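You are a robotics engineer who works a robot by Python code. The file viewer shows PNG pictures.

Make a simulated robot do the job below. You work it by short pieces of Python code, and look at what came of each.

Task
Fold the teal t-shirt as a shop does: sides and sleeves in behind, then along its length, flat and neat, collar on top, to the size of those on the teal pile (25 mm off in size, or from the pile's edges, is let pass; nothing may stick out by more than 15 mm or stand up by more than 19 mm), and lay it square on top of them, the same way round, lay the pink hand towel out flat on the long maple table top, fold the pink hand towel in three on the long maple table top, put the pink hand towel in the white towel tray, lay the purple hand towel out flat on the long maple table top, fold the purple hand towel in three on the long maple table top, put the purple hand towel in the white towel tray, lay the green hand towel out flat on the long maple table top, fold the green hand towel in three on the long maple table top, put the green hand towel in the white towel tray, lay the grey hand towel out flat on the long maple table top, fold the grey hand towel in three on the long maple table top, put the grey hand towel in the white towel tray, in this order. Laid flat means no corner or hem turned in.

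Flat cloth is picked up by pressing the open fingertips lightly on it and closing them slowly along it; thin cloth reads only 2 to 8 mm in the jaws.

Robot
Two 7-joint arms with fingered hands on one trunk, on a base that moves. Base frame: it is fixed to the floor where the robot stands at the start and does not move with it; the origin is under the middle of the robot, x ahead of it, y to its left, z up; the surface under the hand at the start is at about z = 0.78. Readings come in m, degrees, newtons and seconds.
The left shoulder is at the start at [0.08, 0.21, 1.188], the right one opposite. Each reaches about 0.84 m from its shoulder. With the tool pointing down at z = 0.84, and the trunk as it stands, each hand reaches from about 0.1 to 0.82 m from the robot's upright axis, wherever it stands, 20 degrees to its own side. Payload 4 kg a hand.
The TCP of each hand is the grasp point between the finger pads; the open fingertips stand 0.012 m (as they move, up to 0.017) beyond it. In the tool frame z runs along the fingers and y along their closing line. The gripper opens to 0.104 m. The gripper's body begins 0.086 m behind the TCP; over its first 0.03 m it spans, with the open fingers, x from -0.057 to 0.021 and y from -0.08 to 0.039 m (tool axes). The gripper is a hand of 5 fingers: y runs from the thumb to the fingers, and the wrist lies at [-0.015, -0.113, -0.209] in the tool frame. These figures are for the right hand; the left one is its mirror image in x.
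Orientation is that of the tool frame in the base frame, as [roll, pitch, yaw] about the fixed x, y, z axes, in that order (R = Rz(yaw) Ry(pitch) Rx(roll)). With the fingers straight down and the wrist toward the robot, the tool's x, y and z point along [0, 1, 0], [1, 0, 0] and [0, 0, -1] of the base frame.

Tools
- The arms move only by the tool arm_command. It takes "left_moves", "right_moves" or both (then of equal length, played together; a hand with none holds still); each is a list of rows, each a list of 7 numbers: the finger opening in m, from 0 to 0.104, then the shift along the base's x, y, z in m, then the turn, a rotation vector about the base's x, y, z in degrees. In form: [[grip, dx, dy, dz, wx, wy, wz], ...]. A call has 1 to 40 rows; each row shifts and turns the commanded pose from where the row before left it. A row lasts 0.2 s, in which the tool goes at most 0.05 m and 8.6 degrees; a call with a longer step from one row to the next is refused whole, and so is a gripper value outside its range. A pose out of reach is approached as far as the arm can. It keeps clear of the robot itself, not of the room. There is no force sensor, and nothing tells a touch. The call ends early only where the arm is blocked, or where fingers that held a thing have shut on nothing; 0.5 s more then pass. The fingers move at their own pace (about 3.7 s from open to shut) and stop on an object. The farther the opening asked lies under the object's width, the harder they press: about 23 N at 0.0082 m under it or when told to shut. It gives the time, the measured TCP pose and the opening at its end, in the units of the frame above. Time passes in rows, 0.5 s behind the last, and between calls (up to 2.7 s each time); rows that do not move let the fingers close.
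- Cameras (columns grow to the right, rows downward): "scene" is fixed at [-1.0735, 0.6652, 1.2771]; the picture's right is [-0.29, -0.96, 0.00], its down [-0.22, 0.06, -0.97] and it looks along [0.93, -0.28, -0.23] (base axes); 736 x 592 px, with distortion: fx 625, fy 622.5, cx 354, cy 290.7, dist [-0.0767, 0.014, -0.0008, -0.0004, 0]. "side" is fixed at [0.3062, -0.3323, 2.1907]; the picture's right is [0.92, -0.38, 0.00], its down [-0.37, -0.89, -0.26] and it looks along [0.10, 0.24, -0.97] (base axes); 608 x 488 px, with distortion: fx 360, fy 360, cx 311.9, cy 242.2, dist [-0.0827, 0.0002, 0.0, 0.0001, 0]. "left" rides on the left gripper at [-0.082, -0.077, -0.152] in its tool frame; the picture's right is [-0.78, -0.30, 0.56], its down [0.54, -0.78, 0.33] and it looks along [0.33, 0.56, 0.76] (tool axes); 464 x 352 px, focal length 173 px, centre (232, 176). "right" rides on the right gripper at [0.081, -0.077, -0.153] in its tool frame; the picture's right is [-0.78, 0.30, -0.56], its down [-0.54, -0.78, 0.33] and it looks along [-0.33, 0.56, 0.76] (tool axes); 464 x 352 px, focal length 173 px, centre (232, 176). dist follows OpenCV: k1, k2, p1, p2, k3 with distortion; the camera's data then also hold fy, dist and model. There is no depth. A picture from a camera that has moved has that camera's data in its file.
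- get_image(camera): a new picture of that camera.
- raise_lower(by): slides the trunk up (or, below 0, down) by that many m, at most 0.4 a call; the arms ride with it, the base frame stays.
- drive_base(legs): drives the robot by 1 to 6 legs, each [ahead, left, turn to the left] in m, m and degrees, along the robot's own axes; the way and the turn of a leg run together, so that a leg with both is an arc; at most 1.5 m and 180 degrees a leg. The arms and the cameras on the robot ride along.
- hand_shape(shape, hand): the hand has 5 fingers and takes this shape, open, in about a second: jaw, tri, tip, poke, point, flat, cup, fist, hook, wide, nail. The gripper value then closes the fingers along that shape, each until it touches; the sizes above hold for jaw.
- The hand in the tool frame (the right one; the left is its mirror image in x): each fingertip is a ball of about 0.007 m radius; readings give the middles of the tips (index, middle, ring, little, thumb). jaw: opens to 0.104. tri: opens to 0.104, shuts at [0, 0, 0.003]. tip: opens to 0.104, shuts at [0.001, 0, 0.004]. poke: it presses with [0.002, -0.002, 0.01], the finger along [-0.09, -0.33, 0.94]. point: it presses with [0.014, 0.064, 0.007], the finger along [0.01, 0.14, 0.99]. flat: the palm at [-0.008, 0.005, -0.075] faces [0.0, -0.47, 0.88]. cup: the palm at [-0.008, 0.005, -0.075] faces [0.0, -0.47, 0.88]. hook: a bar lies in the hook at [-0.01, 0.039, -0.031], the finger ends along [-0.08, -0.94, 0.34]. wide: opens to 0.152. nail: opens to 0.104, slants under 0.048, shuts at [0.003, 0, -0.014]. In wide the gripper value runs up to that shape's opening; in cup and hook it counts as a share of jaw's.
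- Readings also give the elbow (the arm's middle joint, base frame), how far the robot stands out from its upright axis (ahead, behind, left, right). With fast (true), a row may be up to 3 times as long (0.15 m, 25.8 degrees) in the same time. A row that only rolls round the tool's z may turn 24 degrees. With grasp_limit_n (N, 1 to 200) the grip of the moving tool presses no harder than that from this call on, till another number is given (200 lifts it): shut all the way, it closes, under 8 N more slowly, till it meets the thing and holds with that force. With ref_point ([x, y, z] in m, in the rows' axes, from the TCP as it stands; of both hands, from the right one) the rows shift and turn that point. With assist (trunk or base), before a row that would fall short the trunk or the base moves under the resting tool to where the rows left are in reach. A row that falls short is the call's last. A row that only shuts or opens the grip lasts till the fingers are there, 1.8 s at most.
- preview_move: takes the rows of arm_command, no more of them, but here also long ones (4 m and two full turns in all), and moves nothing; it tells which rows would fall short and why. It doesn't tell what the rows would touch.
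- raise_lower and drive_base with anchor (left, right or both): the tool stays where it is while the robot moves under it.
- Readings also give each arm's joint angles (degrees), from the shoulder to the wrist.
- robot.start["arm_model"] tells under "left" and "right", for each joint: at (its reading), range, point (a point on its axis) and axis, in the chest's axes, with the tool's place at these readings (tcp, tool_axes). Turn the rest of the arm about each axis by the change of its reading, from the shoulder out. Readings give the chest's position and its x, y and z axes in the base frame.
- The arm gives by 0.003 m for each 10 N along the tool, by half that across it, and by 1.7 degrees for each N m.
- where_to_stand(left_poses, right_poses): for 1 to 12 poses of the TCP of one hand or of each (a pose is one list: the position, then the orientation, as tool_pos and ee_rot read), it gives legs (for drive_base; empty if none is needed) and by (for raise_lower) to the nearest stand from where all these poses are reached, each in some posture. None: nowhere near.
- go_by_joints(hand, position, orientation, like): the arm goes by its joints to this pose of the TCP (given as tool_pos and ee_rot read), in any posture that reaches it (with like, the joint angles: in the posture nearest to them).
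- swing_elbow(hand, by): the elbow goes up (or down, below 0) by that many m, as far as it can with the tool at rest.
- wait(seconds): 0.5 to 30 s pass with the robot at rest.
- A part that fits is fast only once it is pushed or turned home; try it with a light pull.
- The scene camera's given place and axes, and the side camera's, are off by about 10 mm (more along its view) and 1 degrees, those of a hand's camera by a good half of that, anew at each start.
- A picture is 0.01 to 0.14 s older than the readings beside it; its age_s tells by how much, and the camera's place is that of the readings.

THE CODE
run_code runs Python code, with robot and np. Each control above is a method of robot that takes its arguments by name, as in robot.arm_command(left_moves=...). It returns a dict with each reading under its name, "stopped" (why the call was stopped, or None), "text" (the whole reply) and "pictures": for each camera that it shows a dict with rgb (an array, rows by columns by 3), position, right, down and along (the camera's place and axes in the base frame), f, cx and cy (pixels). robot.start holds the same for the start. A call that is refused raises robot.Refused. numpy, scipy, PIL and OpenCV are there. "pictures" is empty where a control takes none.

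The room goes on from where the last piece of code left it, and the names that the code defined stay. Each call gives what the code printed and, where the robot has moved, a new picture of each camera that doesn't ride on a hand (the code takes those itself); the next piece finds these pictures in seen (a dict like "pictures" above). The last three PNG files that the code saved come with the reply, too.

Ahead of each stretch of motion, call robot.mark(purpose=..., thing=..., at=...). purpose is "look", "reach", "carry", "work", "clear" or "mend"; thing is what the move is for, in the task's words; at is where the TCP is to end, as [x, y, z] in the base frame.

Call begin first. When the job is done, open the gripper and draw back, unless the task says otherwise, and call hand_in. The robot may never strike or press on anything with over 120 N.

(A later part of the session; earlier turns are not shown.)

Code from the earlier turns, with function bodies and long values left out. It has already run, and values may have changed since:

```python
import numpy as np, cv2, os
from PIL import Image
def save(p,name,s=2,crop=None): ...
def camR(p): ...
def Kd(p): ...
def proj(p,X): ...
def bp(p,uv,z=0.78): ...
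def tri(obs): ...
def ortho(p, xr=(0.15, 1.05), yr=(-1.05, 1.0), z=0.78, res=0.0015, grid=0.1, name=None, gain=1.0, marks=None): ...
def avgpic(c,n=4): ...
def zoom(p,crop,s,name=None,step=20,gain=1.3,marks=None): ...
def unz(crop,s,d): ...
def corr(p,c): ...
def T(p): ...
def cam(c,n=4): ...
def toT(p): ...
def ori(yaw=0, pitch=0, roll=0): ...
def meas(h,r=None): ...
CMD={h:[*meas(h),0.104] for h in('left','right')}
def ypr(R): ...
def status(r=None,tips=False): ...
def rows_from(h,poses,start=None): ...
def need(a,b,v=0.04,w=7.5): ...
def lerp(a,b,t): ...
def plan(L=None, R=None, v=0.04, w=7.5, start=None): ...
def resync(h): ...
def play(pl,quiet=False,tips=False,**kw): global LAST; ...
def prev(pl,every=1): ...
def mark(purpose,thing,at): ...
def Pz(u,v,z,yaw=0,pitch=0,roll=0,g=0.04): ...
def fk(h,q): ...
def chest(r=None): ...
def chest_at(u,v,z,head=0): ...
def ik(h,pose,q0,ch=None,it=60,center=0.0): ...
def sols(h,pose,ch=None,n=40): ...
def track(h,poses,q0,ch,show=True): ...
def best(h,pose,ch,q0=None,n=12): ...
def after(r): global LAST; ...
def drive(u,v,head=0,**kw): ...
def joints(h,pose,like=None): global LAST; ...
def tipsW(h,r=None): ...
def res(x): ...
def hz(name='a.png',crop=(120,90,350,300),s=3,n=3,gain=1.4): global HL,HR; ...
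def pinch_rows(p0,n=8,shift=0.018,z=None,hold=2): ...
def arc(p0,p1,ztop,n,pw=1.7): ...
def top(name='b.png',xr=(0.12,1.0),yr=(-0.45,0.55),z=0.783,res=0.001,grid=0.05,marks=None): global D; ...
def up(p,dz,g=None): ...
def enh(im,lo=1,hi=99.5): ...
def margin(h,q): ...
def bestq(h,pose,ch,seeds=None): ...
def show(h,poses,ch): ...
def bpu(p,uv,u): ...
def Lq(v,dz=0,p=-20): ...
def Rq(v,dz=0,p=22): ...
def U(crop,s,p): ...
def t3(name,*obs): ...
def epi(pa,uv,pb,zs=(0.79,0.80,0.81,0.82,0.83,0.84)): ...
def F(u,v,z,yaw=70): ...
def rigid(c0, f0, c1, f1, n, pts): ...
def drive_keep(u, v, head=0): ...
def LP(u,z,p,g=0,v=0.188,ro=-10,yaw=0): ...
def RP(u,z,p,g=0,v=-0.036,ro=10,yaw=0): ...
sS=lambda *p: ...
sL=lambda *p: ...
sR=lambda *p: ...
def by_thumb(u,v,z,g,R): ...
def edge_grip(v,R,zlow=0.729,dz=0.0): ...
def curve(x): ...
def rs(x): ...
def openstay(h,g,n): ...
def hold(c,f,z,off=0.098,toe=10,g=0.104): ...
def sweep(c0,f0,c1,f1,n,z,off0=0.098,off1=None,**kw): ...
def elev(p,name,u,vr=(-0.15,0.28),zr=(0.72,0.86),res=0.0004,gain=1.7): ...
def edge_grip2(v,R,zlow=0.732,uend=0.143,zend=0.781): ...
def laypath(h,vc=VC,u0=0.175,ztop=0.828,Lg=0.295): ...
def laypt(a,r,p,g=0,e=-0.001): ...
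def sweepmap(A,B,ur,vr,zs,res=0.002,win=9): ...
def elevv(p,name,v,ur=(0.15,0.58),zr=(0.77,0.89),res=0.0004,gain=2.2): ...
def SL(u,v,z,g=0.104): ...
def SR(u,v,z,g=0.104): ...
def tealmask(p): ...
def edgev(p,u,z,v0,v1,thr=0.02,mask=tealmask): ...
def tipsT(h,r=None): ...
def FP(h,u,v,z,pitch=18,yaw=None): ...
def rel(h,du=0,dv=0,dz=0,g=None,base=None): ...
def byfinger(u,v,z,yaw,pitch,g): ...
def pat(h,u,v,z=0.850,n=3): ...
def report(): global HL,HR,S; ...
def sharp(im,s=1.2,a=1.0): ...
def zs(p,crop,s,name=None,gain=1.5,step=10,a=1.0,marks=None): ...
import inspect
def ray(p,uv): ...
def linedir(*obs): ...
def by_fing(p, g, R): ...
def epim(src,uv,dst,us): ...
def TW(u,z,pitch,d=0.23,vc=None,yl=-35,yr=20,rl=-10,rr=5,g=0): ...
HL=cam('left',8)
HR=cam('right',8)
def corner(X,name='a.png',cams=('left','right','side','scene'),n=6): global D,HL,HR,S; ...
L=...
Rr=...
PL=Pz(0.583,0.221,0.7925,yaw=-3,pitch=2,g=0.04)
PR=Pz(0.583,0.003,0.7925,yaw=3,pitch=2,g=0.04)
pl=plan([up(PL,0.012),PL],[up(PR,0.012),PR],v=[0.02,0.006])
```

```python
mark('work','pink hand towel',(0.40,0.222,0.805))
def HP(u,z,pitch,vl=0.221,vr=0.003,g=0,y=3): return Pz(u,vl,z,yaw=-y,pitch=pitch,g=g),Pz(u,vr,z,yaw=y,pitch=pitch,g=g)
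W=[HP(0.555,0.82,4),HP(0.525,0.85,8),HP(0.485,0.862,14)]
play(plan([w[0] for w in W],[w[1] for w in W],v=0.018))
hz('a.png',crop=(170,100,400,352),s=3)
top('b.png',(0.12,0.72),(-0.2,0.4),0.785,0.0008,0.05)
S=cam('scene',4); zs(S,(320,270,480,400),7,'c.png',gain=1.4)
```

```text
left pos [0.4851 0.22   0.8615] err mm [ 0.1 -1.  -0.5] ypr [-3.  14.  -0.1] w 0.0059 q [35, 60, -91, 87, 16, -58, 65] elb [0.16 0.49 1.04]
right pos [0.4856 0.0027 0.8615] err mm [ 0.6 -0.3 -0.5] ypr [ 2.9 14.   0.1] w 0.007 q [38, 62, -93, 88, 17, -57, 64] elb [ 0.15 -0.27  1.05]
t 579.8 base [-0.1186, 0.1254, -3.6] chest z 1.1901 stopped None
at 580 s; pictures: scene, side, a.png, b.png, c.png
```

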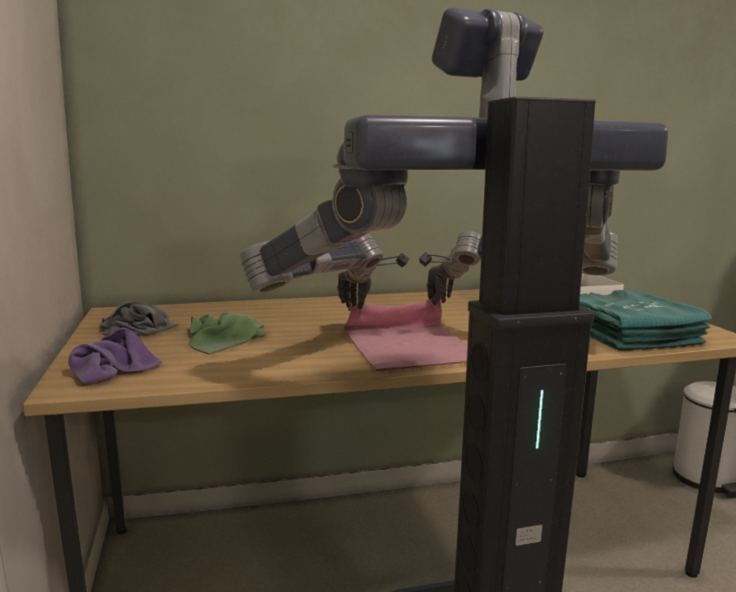

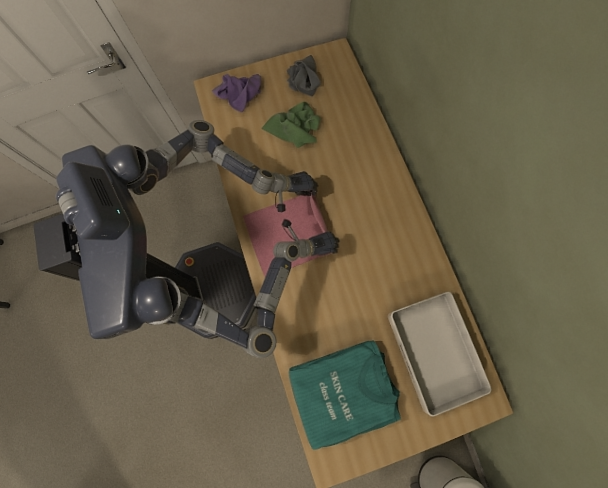

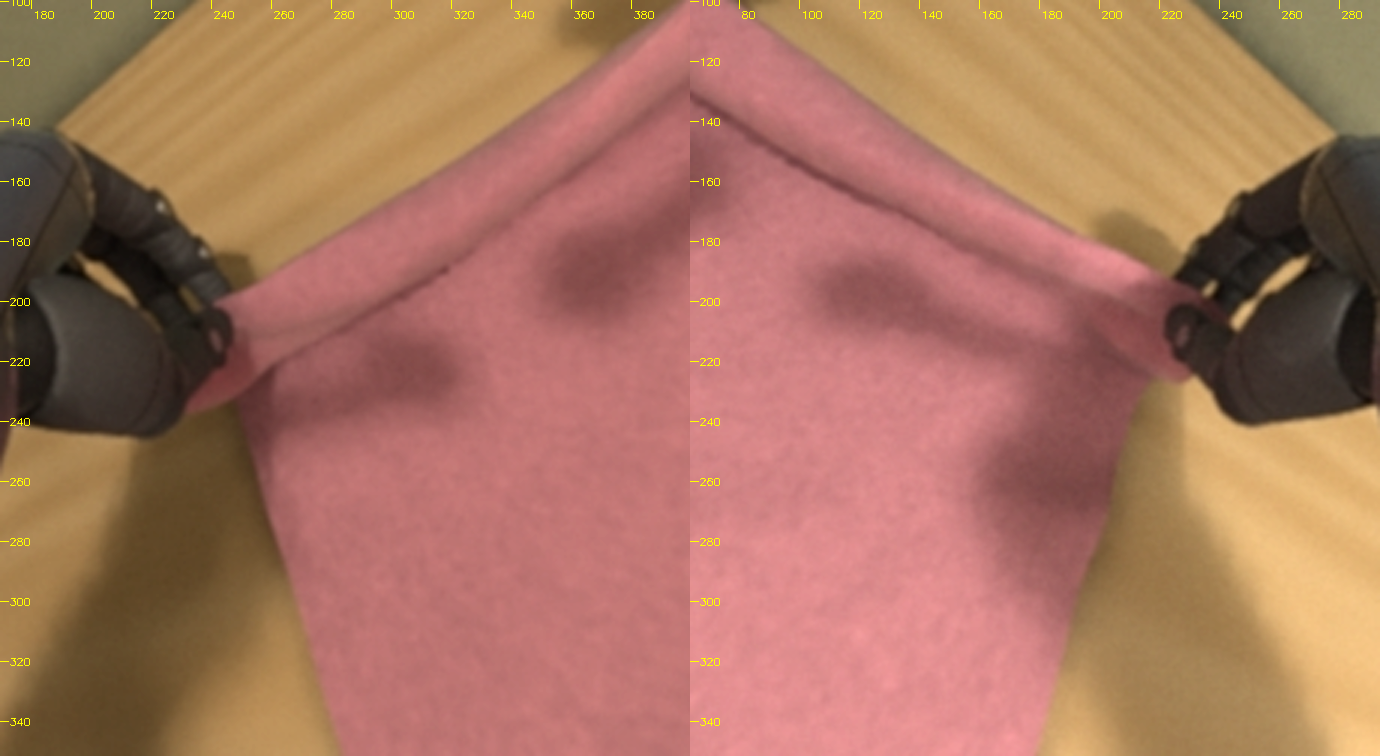

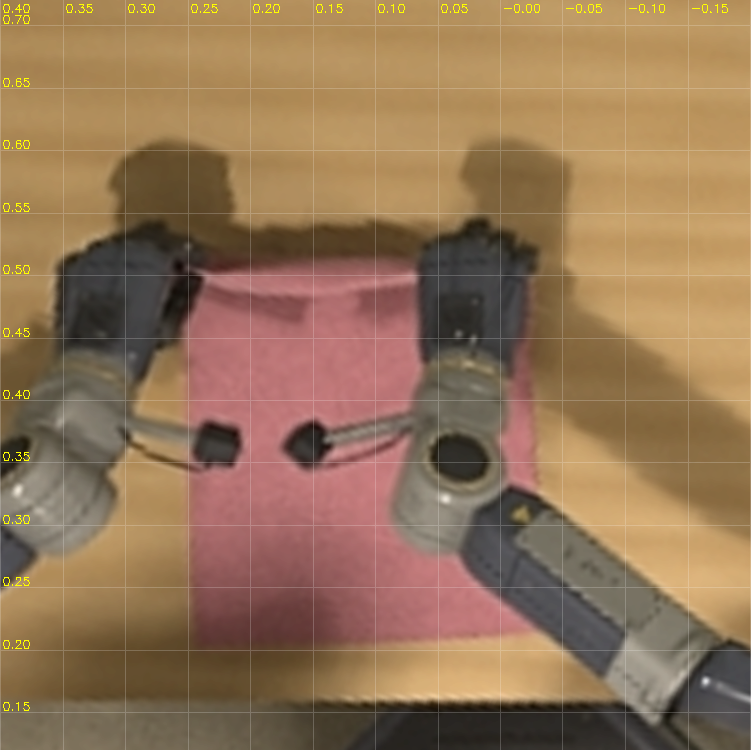

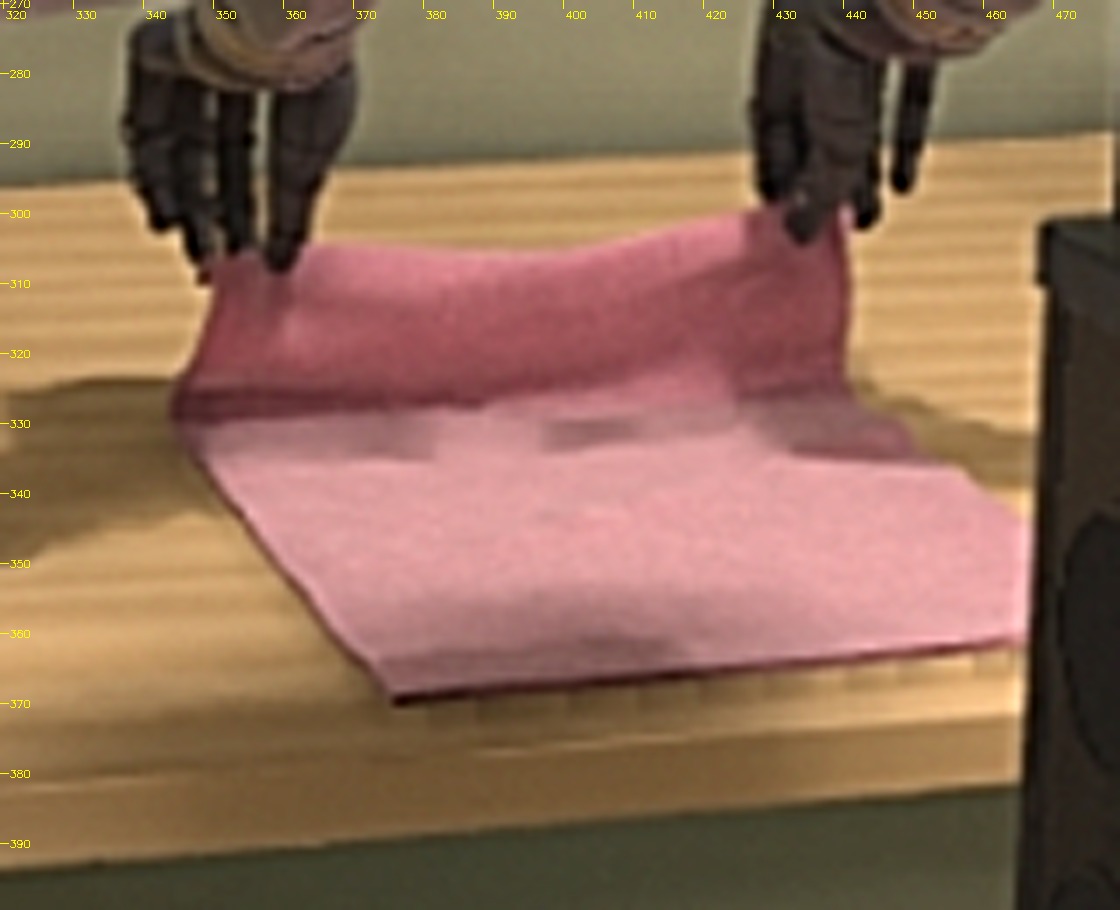

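```python
W=[HP(0.44,0.848,24),HP(0.408,0.822,32),HP(0.396,0.808,35)]
L=[w[0] for w in W]; Rr=[(w[1][0]+np.array([0.007,-0.002,0]),w[1][1],0) for w in W]
pl=plan(L,Rr,v=[0.018,0.015,0.01])
play(pl)
hz('a.png',crop=(170,100,400,352),s=3)
S=cam('scene',4); zs(S,(320,270,480,400),7,'c.png',gain=1.4)
top('b.png',(0.12,0.72),(-0.2,0.4),0.79,0.0008,0.05)
```

```text
left pos [0.3959 0.2193 0.8073] err mm [-0.1 -1.7 -0.7] ypr [-3.1 34.8 -0.2] w 0.0056 q [60, 38, -119, 97, -43, -53, 92] elb [0.03 0.5  0.96]
right pos [4.032e-01 2.000e-04 8.073e-01] err mm [ 0.2 -0.8 -0.7] ypr [ 3.1 34.9  0.1] w 0.007 q [64, 39, -120, 97, -43, -50, 91] elb [ 0.03 -0.27  0.96]
t 582.5 base [-0.1186, 0.1254, -3.6] chest z 1.1896 stopped None
at 583 s; pictures: scene, side, a.png, c.png, b.png
```

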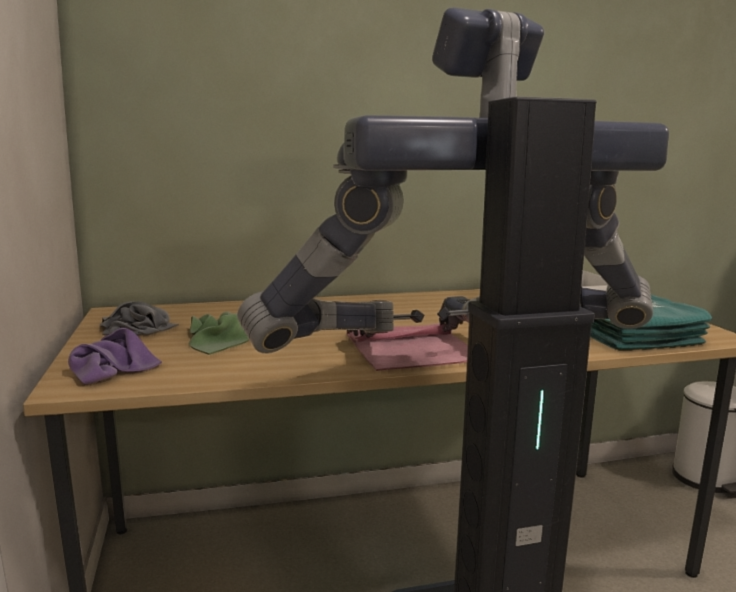

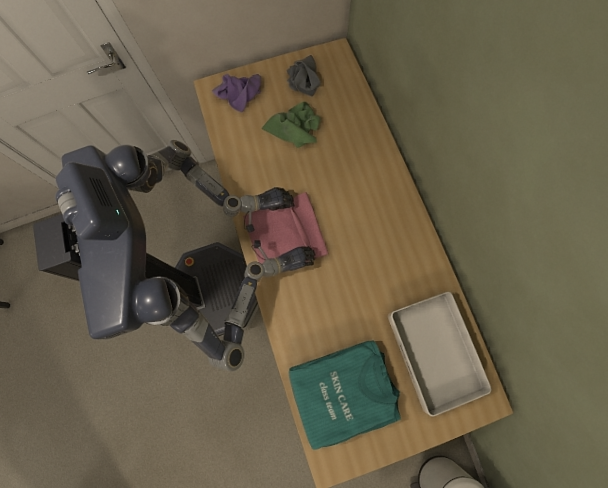

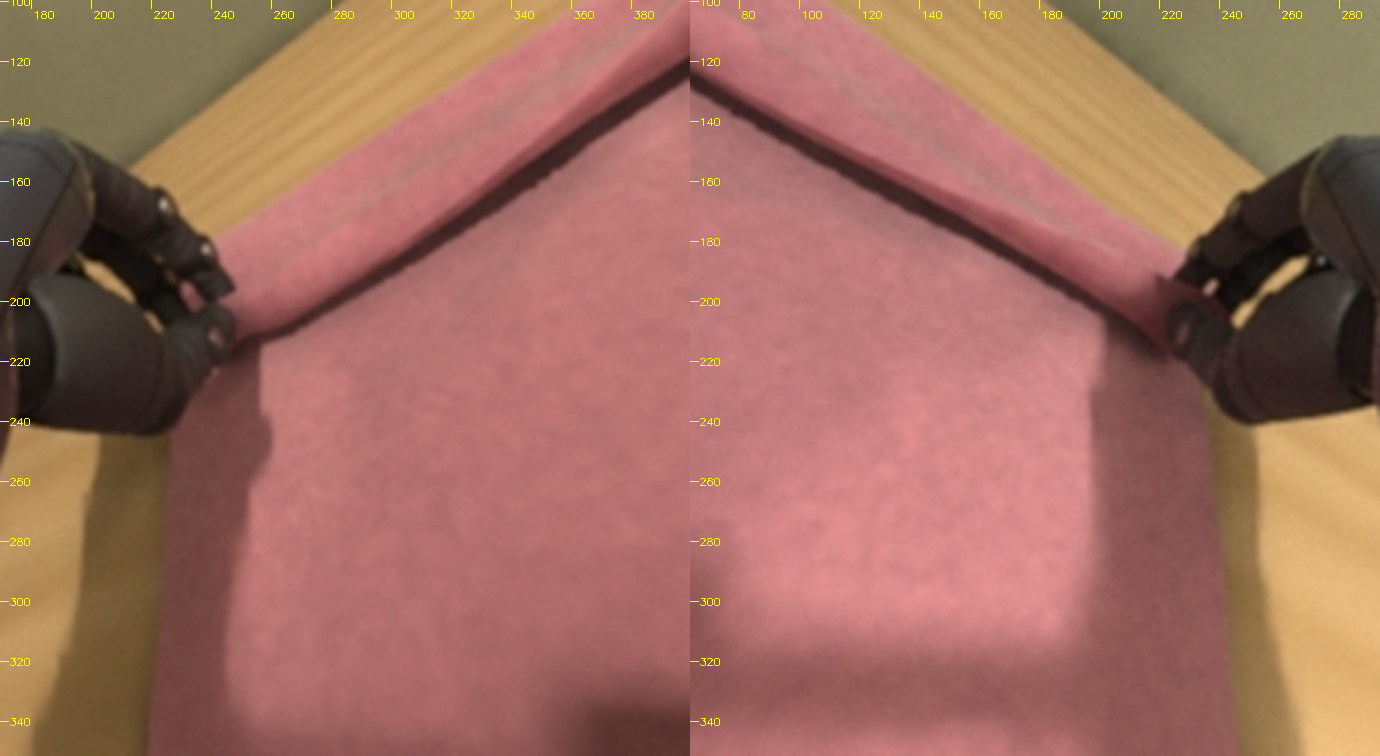

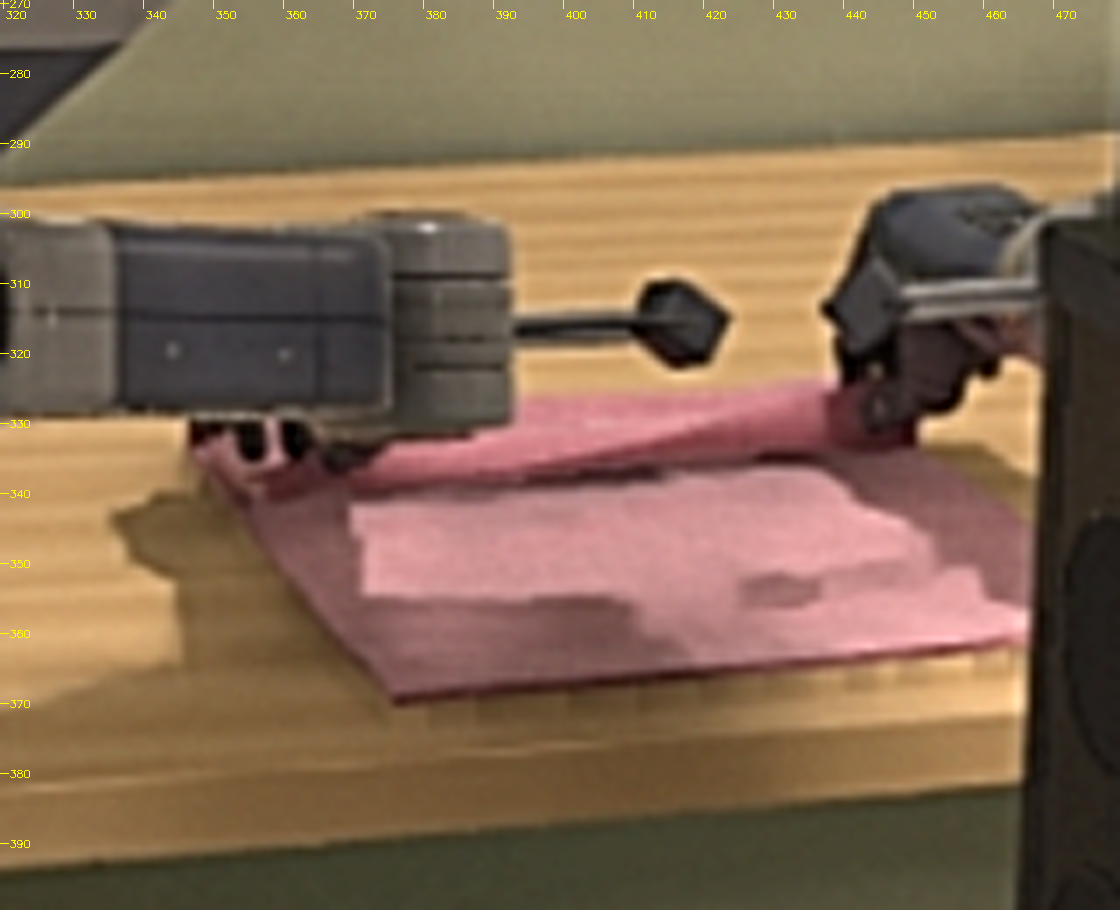

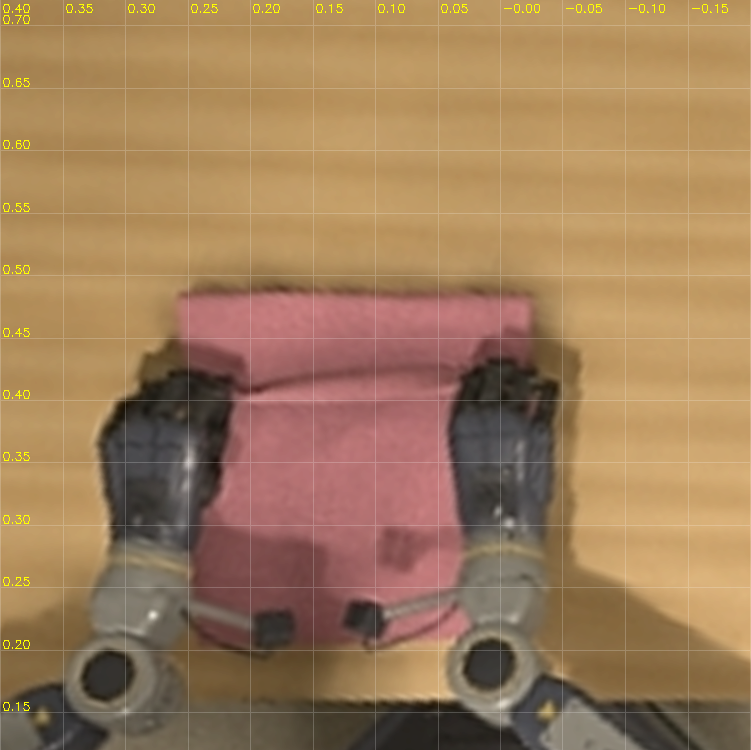

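```python
mark('clear','pink hand towel',(0.30,0.222,0.86))
pl={h:openstay(h,0.03,5) for h in('left','right')}
for h in pl: pl[h]=[(p+np.array([0,0,0.012*(i+1)/5*0]),R,g) for i,(p,R,g) in enumerate(pl[h])]
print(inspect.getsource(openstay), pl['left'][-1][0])
# thumb stays where it is, fingers lift away
pl={h:[(np.array(CMD[h][0])+CMD[h][1][:,1]*0.015*(i+1)/5,CMD[h][1],0.03*(i+1)/5) for i in range(5)] for h in('left','right')}
play(pl,quiet=True)
hz('a.png',crop=(170,100,400,352),s=3)
top('b.png',(0.12,0.72),(-0.2,0.4),0.79,0.0008,0.05)
```

```text
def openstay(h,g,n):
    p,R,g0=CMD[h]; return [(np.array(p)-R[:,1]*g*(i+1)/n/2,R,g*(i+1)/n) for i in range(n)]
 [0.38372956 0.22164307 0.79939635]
at 584 s; pictures: scene, side, a.png, b.png
```

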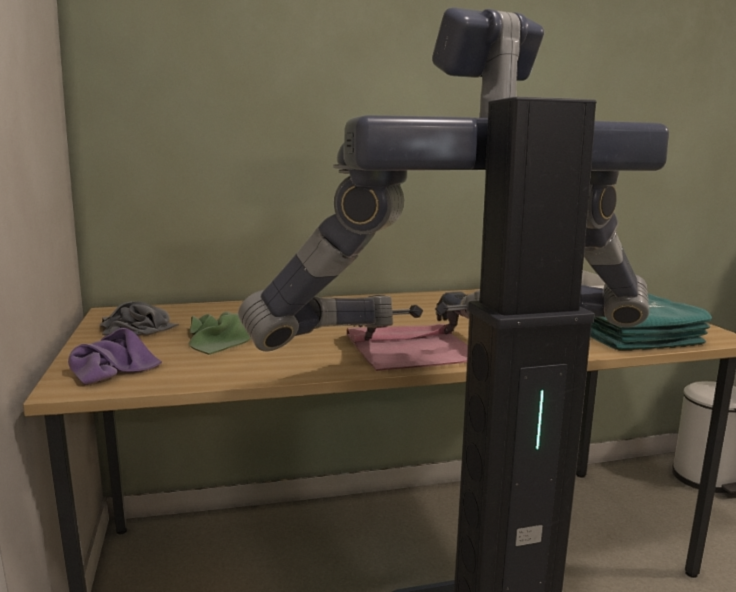

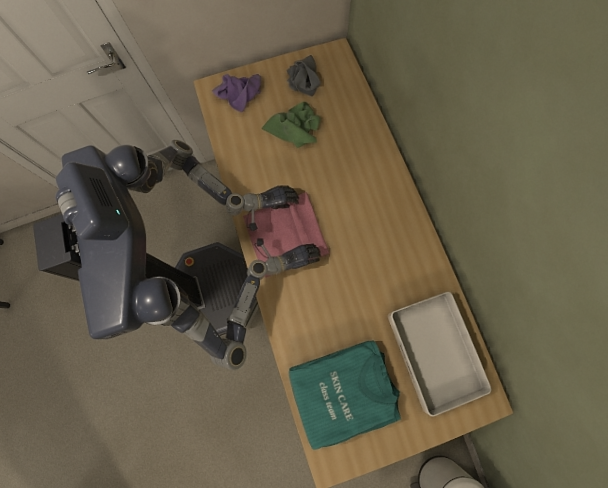

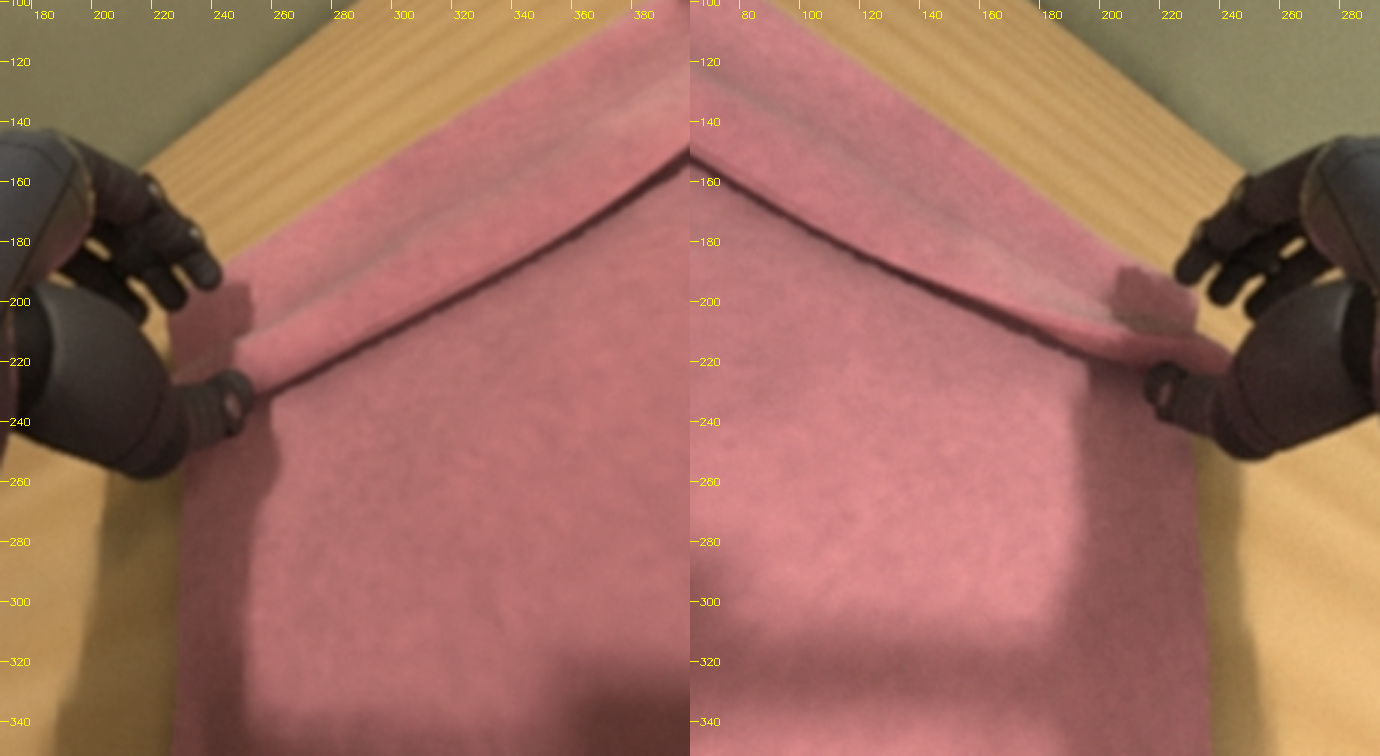

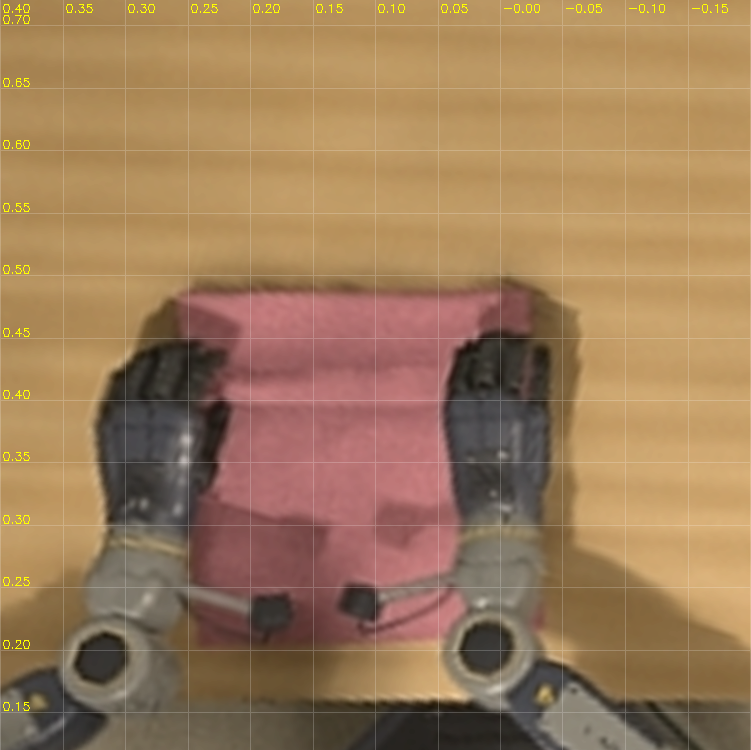

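```python
S=cam('scene',6); zs(S,(335,305,465,360),9,'c.png',gain=1.5)
HL=cam('left',6);HR=cam('right',6)
ims=[]
for z in(0.795,0.805,0.815):
    ims.append(np.vstack([ortho(toT(p),(0.34,0.52),(-0.05,0.28),z=z,res=0.0008,grid=0.02,gain=1.5) for p in(HL,HR)]))
Image.fromarray(np.hstack(ims)).save('a.png')
print(np.round(tipsT('left'),3),np.round(tipsT('right'),3))
```

```text
[[0.428 0.212 0.824]
 [0.43  0.228 0.825]
 [0.429 0.246 0.829]
 [0.424 0.259 0.839]
 [0.392 0.219 0.8  ]] [[ 0.436  0.008  0.826]
 [ 0.436 -0.009  0.825]
 [ 0.436 -0.026  0.83 ]
 [ 0.432 -0.04   0.841]
 [ 0.399  0.     0.8  ]]
at 584 s; pictures: c.png, a.png
```

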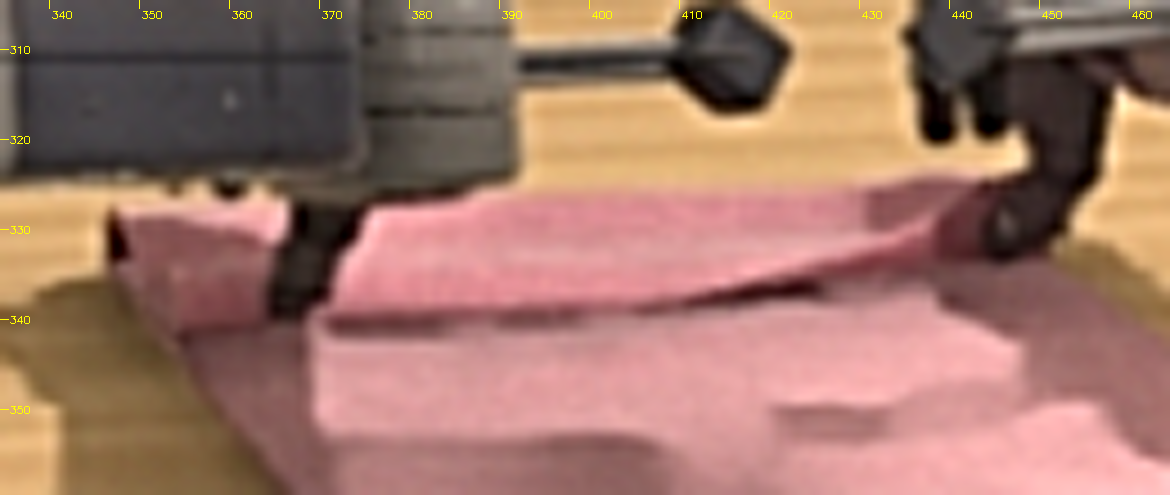

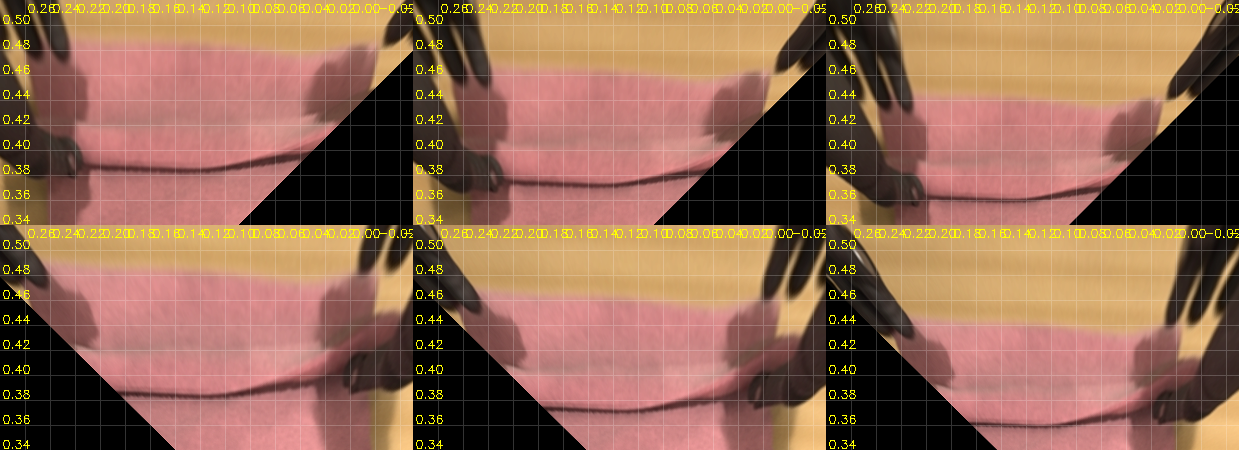

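```python
L=[rel('left',-0.015,0,0.012,0.035),byfinger(0.44,0.21,0.83,-3,-8,0.04)]
Rr=[rel('right',-0.015,0,0.012,0.035),byfinger(0.445,0.005,0.83,3,-8,0.04)]
pl=plan(L,Rr,v=[0.01,0.02])
if 'every row' in prev(pl)['text']:
    play(pl)
    hz('a.png',crop=(170,100,400,352),s=3)
    S=cam('scene',6); zs(S,(335,305,465,360),9,'c.png',gain=1.5)
    top('b.png',(0.15,0.55),(-0.1,0.33),0.79,0.0005,0.05)
```

```text
8 rows, every 1 : every row is in reach
left fingertips at the last pose, as now bent (base frame): [[0.447, 0.178, 0.83], [0.449, 0.195, 0.83], [0.453, 0.212, 0.834], [0.457, 0.225, 0.845], [0.405, 0.189, 0.837]]
right fingertips at the last pose, as now bent (base frame): [[0.44, -0.015, 0.83], [0.44, -0.032, 0.83], [0.441, -0.049, 0.834], [0.445, -0.063, 0.845], [0.396, -0.021, 0.837]]
left pos [0.4147 0.2133 0.8367] err mm [ 0.6 -1.1 -1. ] ypr [-3.2 -8.2 -0. ] w 0.0388 q [32, 60, -85, 86, 37, -74, 52] elb [0.16 0.48 1.04]
right pos [0.4195 0.0053 0.8364] err mm [ 0.8 -1.3 -1.3] ypr [ 2.9 -8.   0.1] w 0.0381 q [35, 62, -88, 87, 40, -71, 52] elb [ 0.16 -0.26  1.05]
t 586.7 base [-0.1186, 0.1254, -3.6] chest z 1.1901 stopped None
at 587 s; pictures: scene, side, a.png, c.png, b.png
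```

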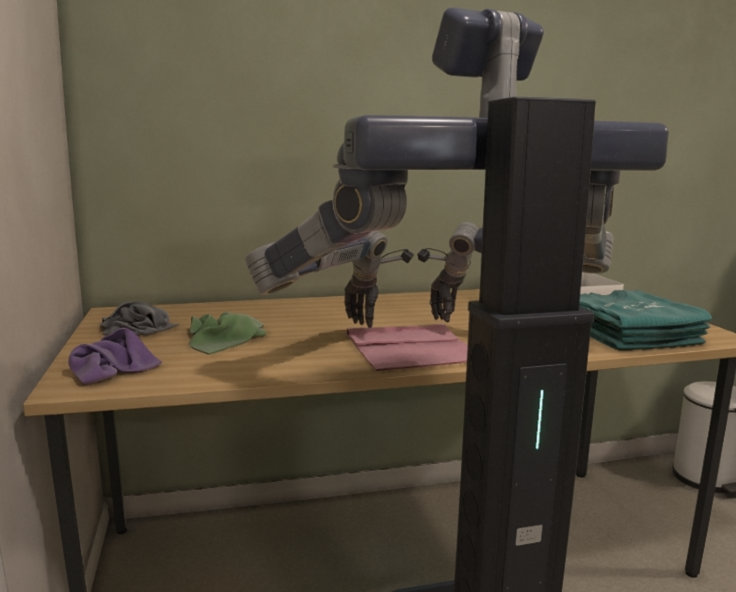

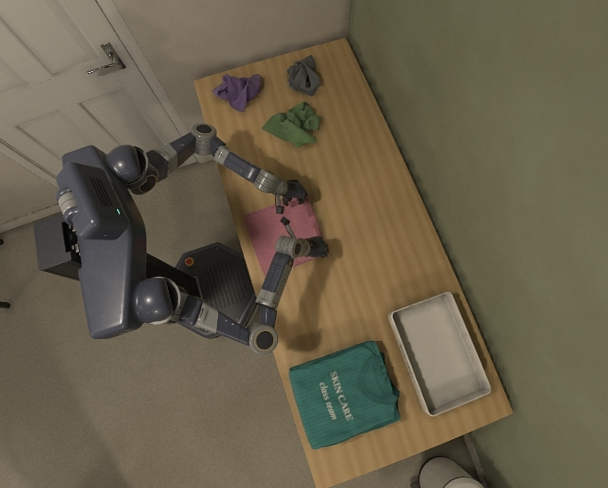

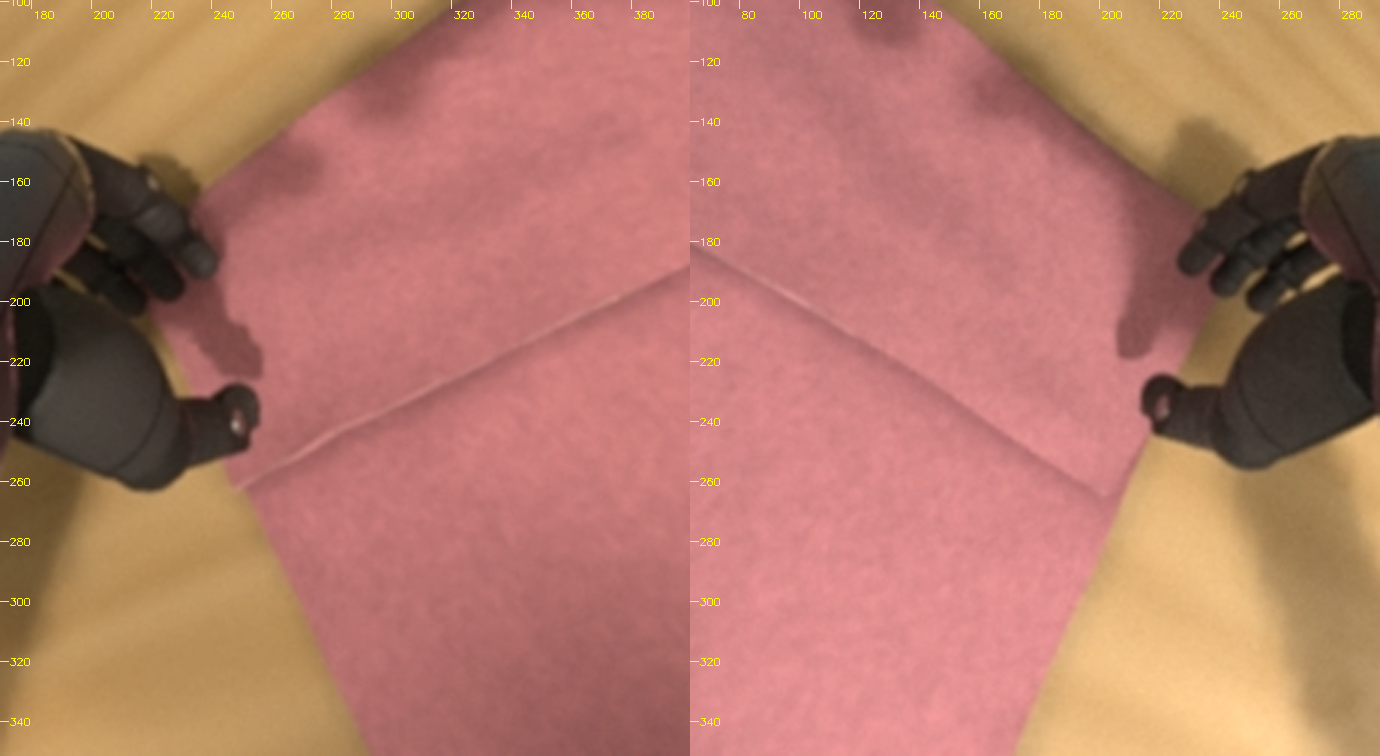

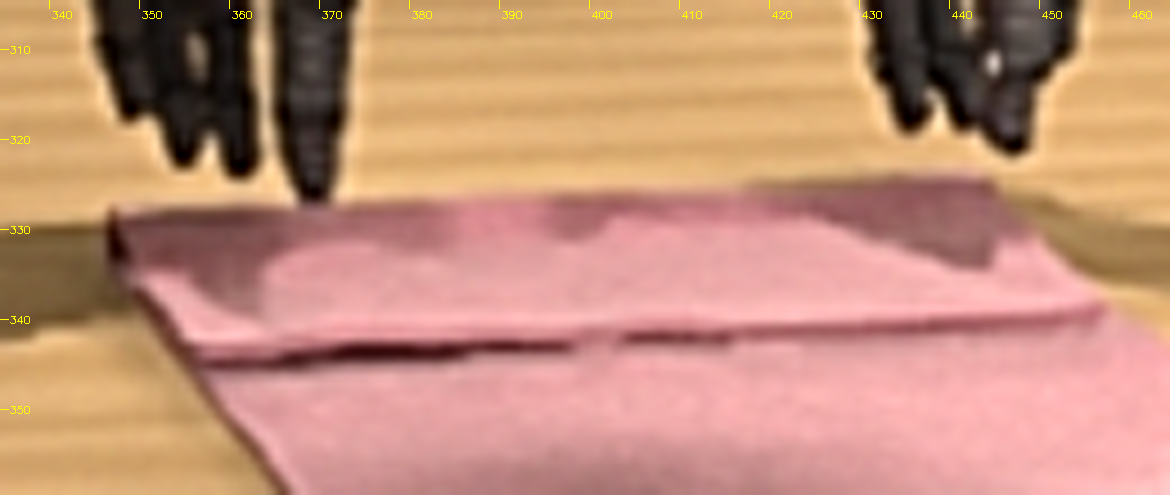

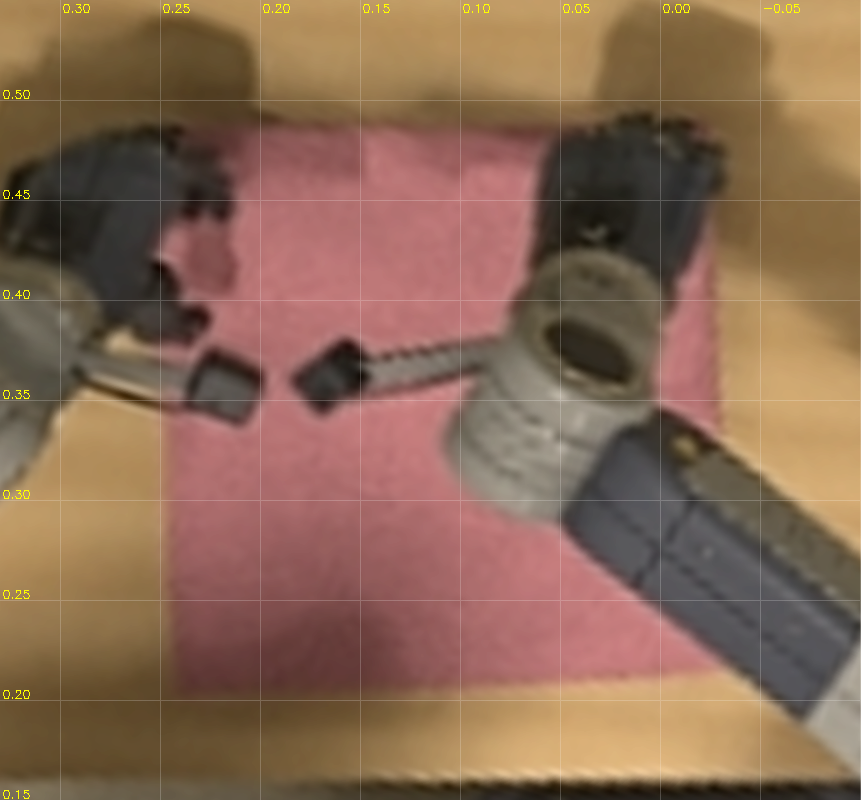

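```python
print('flap edge',np.round(T(bp(HL,(246,263),0.789)),3),np.round(T(bp(HR,(203,266),0.789)),3),np.round(T(bp(HL,(390,192),0.789)),3),np.round(T(bp(HR,(70,185),0.789)),3))
print('fold',np.round(T(bp(HL,(240,161),0.796)),3),np.round(T(bp(HR,(225,165),0.796)),3))
def pinkmask(im,col='pink'):
    im=im.astype(float); r,g,b=im[...,0],im[...,1],im[...,2]
    if col=='pink': return (b/(g+1)>0.88)&(r/(g+1)>1.3)
    if col=='purple': return (b/(g+1)>1.1)&(r/(g+1)>1.08)
    if col=='green': return (g/(r+1)>1.1)&(g/(b+1)>1.3)
    if col=='grey': return (b/(r+1)>0.72)&(r>45)
D=cam('side',6)
def edges(col,xr,yr,z=0.785,res=0.001,vs=None,us=None,p=None):
    im=ortho(toT(p or D),xr,yr,z=z,res=res,grid=0); m=pinkmask(im,col)
    for v in vs or []:
        c=int(round((yr[1]-v)/res)); w=np.where(m[:,c-2:c+3].mean(1)>0.5)[0]
        if len(w): print('v',v,'u',round(xr[1]-w.max()*res,3),round(xr[1]-w.min()*res,3))
    for u in us or []:
        r=int(round((xr[1]-u)/res)); w=np.where(m[r-2:r+3].mean(0)>0.5)[0]
        if len(w): print('u',u,'v',round(yr[1]-w.max()*res,3),round(yr[1]-w.min()*res,3))
edges('pink',(0.17,0.55),(-0.1,0.33),vs=[0.23,0.2,0.15,0.1,0.05,0.0,-0.015],us=[0.22,0.26,0.3,0.36,0.39])
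```

```text
flap edge [[0.368 0.256 0.789]] [[ 0.356 -0.017  0.789]] [[0.364 0.091 0.789]] [[0.365 0.142 0.789]]
fold [[0.484 0.197 0.796]] [[0.481 0.023 0.796]]
v 0.23 u 0.208 0.446
v 0.2 u 0.209 0.485
v 0.15 u 0.211 0.485
v 0.1 u 0.209 0.483
v 0.05 u 0.211 0.285
v 0.0 u 0.215 0.381
v -0.015 u 0.216 0.428
u 0.22 v -0.029 0.239
u 0.26 v 0.02 0.244
u 0.3 v 0.092 0.245
u 0.36 v -0.024 0.201
u 0.39 v -0.023 0.228
at 587 s; pictures: none, as the robot has not moved
```

```python
mark('reach','pink hand towel',(0.236,0.216,0.793))
PL=Pz(0.236,0.216,0.7925,yaw=-3,pitch=2,g=0.04); PR=Pz(0.243,-0.004,0.7925,yaw=3,pitch=2,g=0.04)
pl=plan([up(PL,0.03),up(PL,0.01),PL],[up(PR,0.03),up(PR,0.01),PR],v=[0.035,0.02,0.006])
pl['left']+=pinch_rows(PL,n=8,shift=0.018,hold=3); pl['right']+=pinch_rows(PR,n=8,shift=0.018,hold=3)
if 'every row' in prev(pl)['text']:
    play(pl)
    hz('a.png',crop=(190,140,330,280),s=5)
    top('b.png',(0.15,0.55),(-0.1,0.33),0.79,0.0005,0.05)
```

```text
20 rows, every 1 : every row is in reach
left fingertips at the last pose, as now bent (base frame): [[0.293, 0.188, 0.789], [0.295, 0.205, 0.789], [0.297, 0.222, 0.792], [0.3, 0.236, 0.805], [0.24, 0.2, 0.788]]
right fingertips at the last pose, as now bent (base frame): [[0.288, -0.014, 0.789], [0.288, -0.031, 0.789], [0.287, -0.048, 0.793], [0.29, -0.064, 0.805], [0.234, -0.02, 0.788]]
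left pos [0.2539 0.2124 0.7936] err mm [-0.1 -2.7  1.1] ypr [-3.2  2.  -0.3] w 0.0101 q [57, 46, -122, 117, 1, -76, 76] elb [0.06 0.53 0.99]
right pos [ 0.261  -0.0026  0.7937] err mm [0.  0.4 1.2] ypr [ 3.   2.1 -0. ] w 0.008 q [63, 50, -124, 118, 2, -72, 74] elb [ 0.05 -0.31  1.01]
t 591.2 base [-0.1186, 0.1254, -3.6] chest z 1.1899 stopped None
at 591 s; pictures: scene, side, a.png, b.png
```

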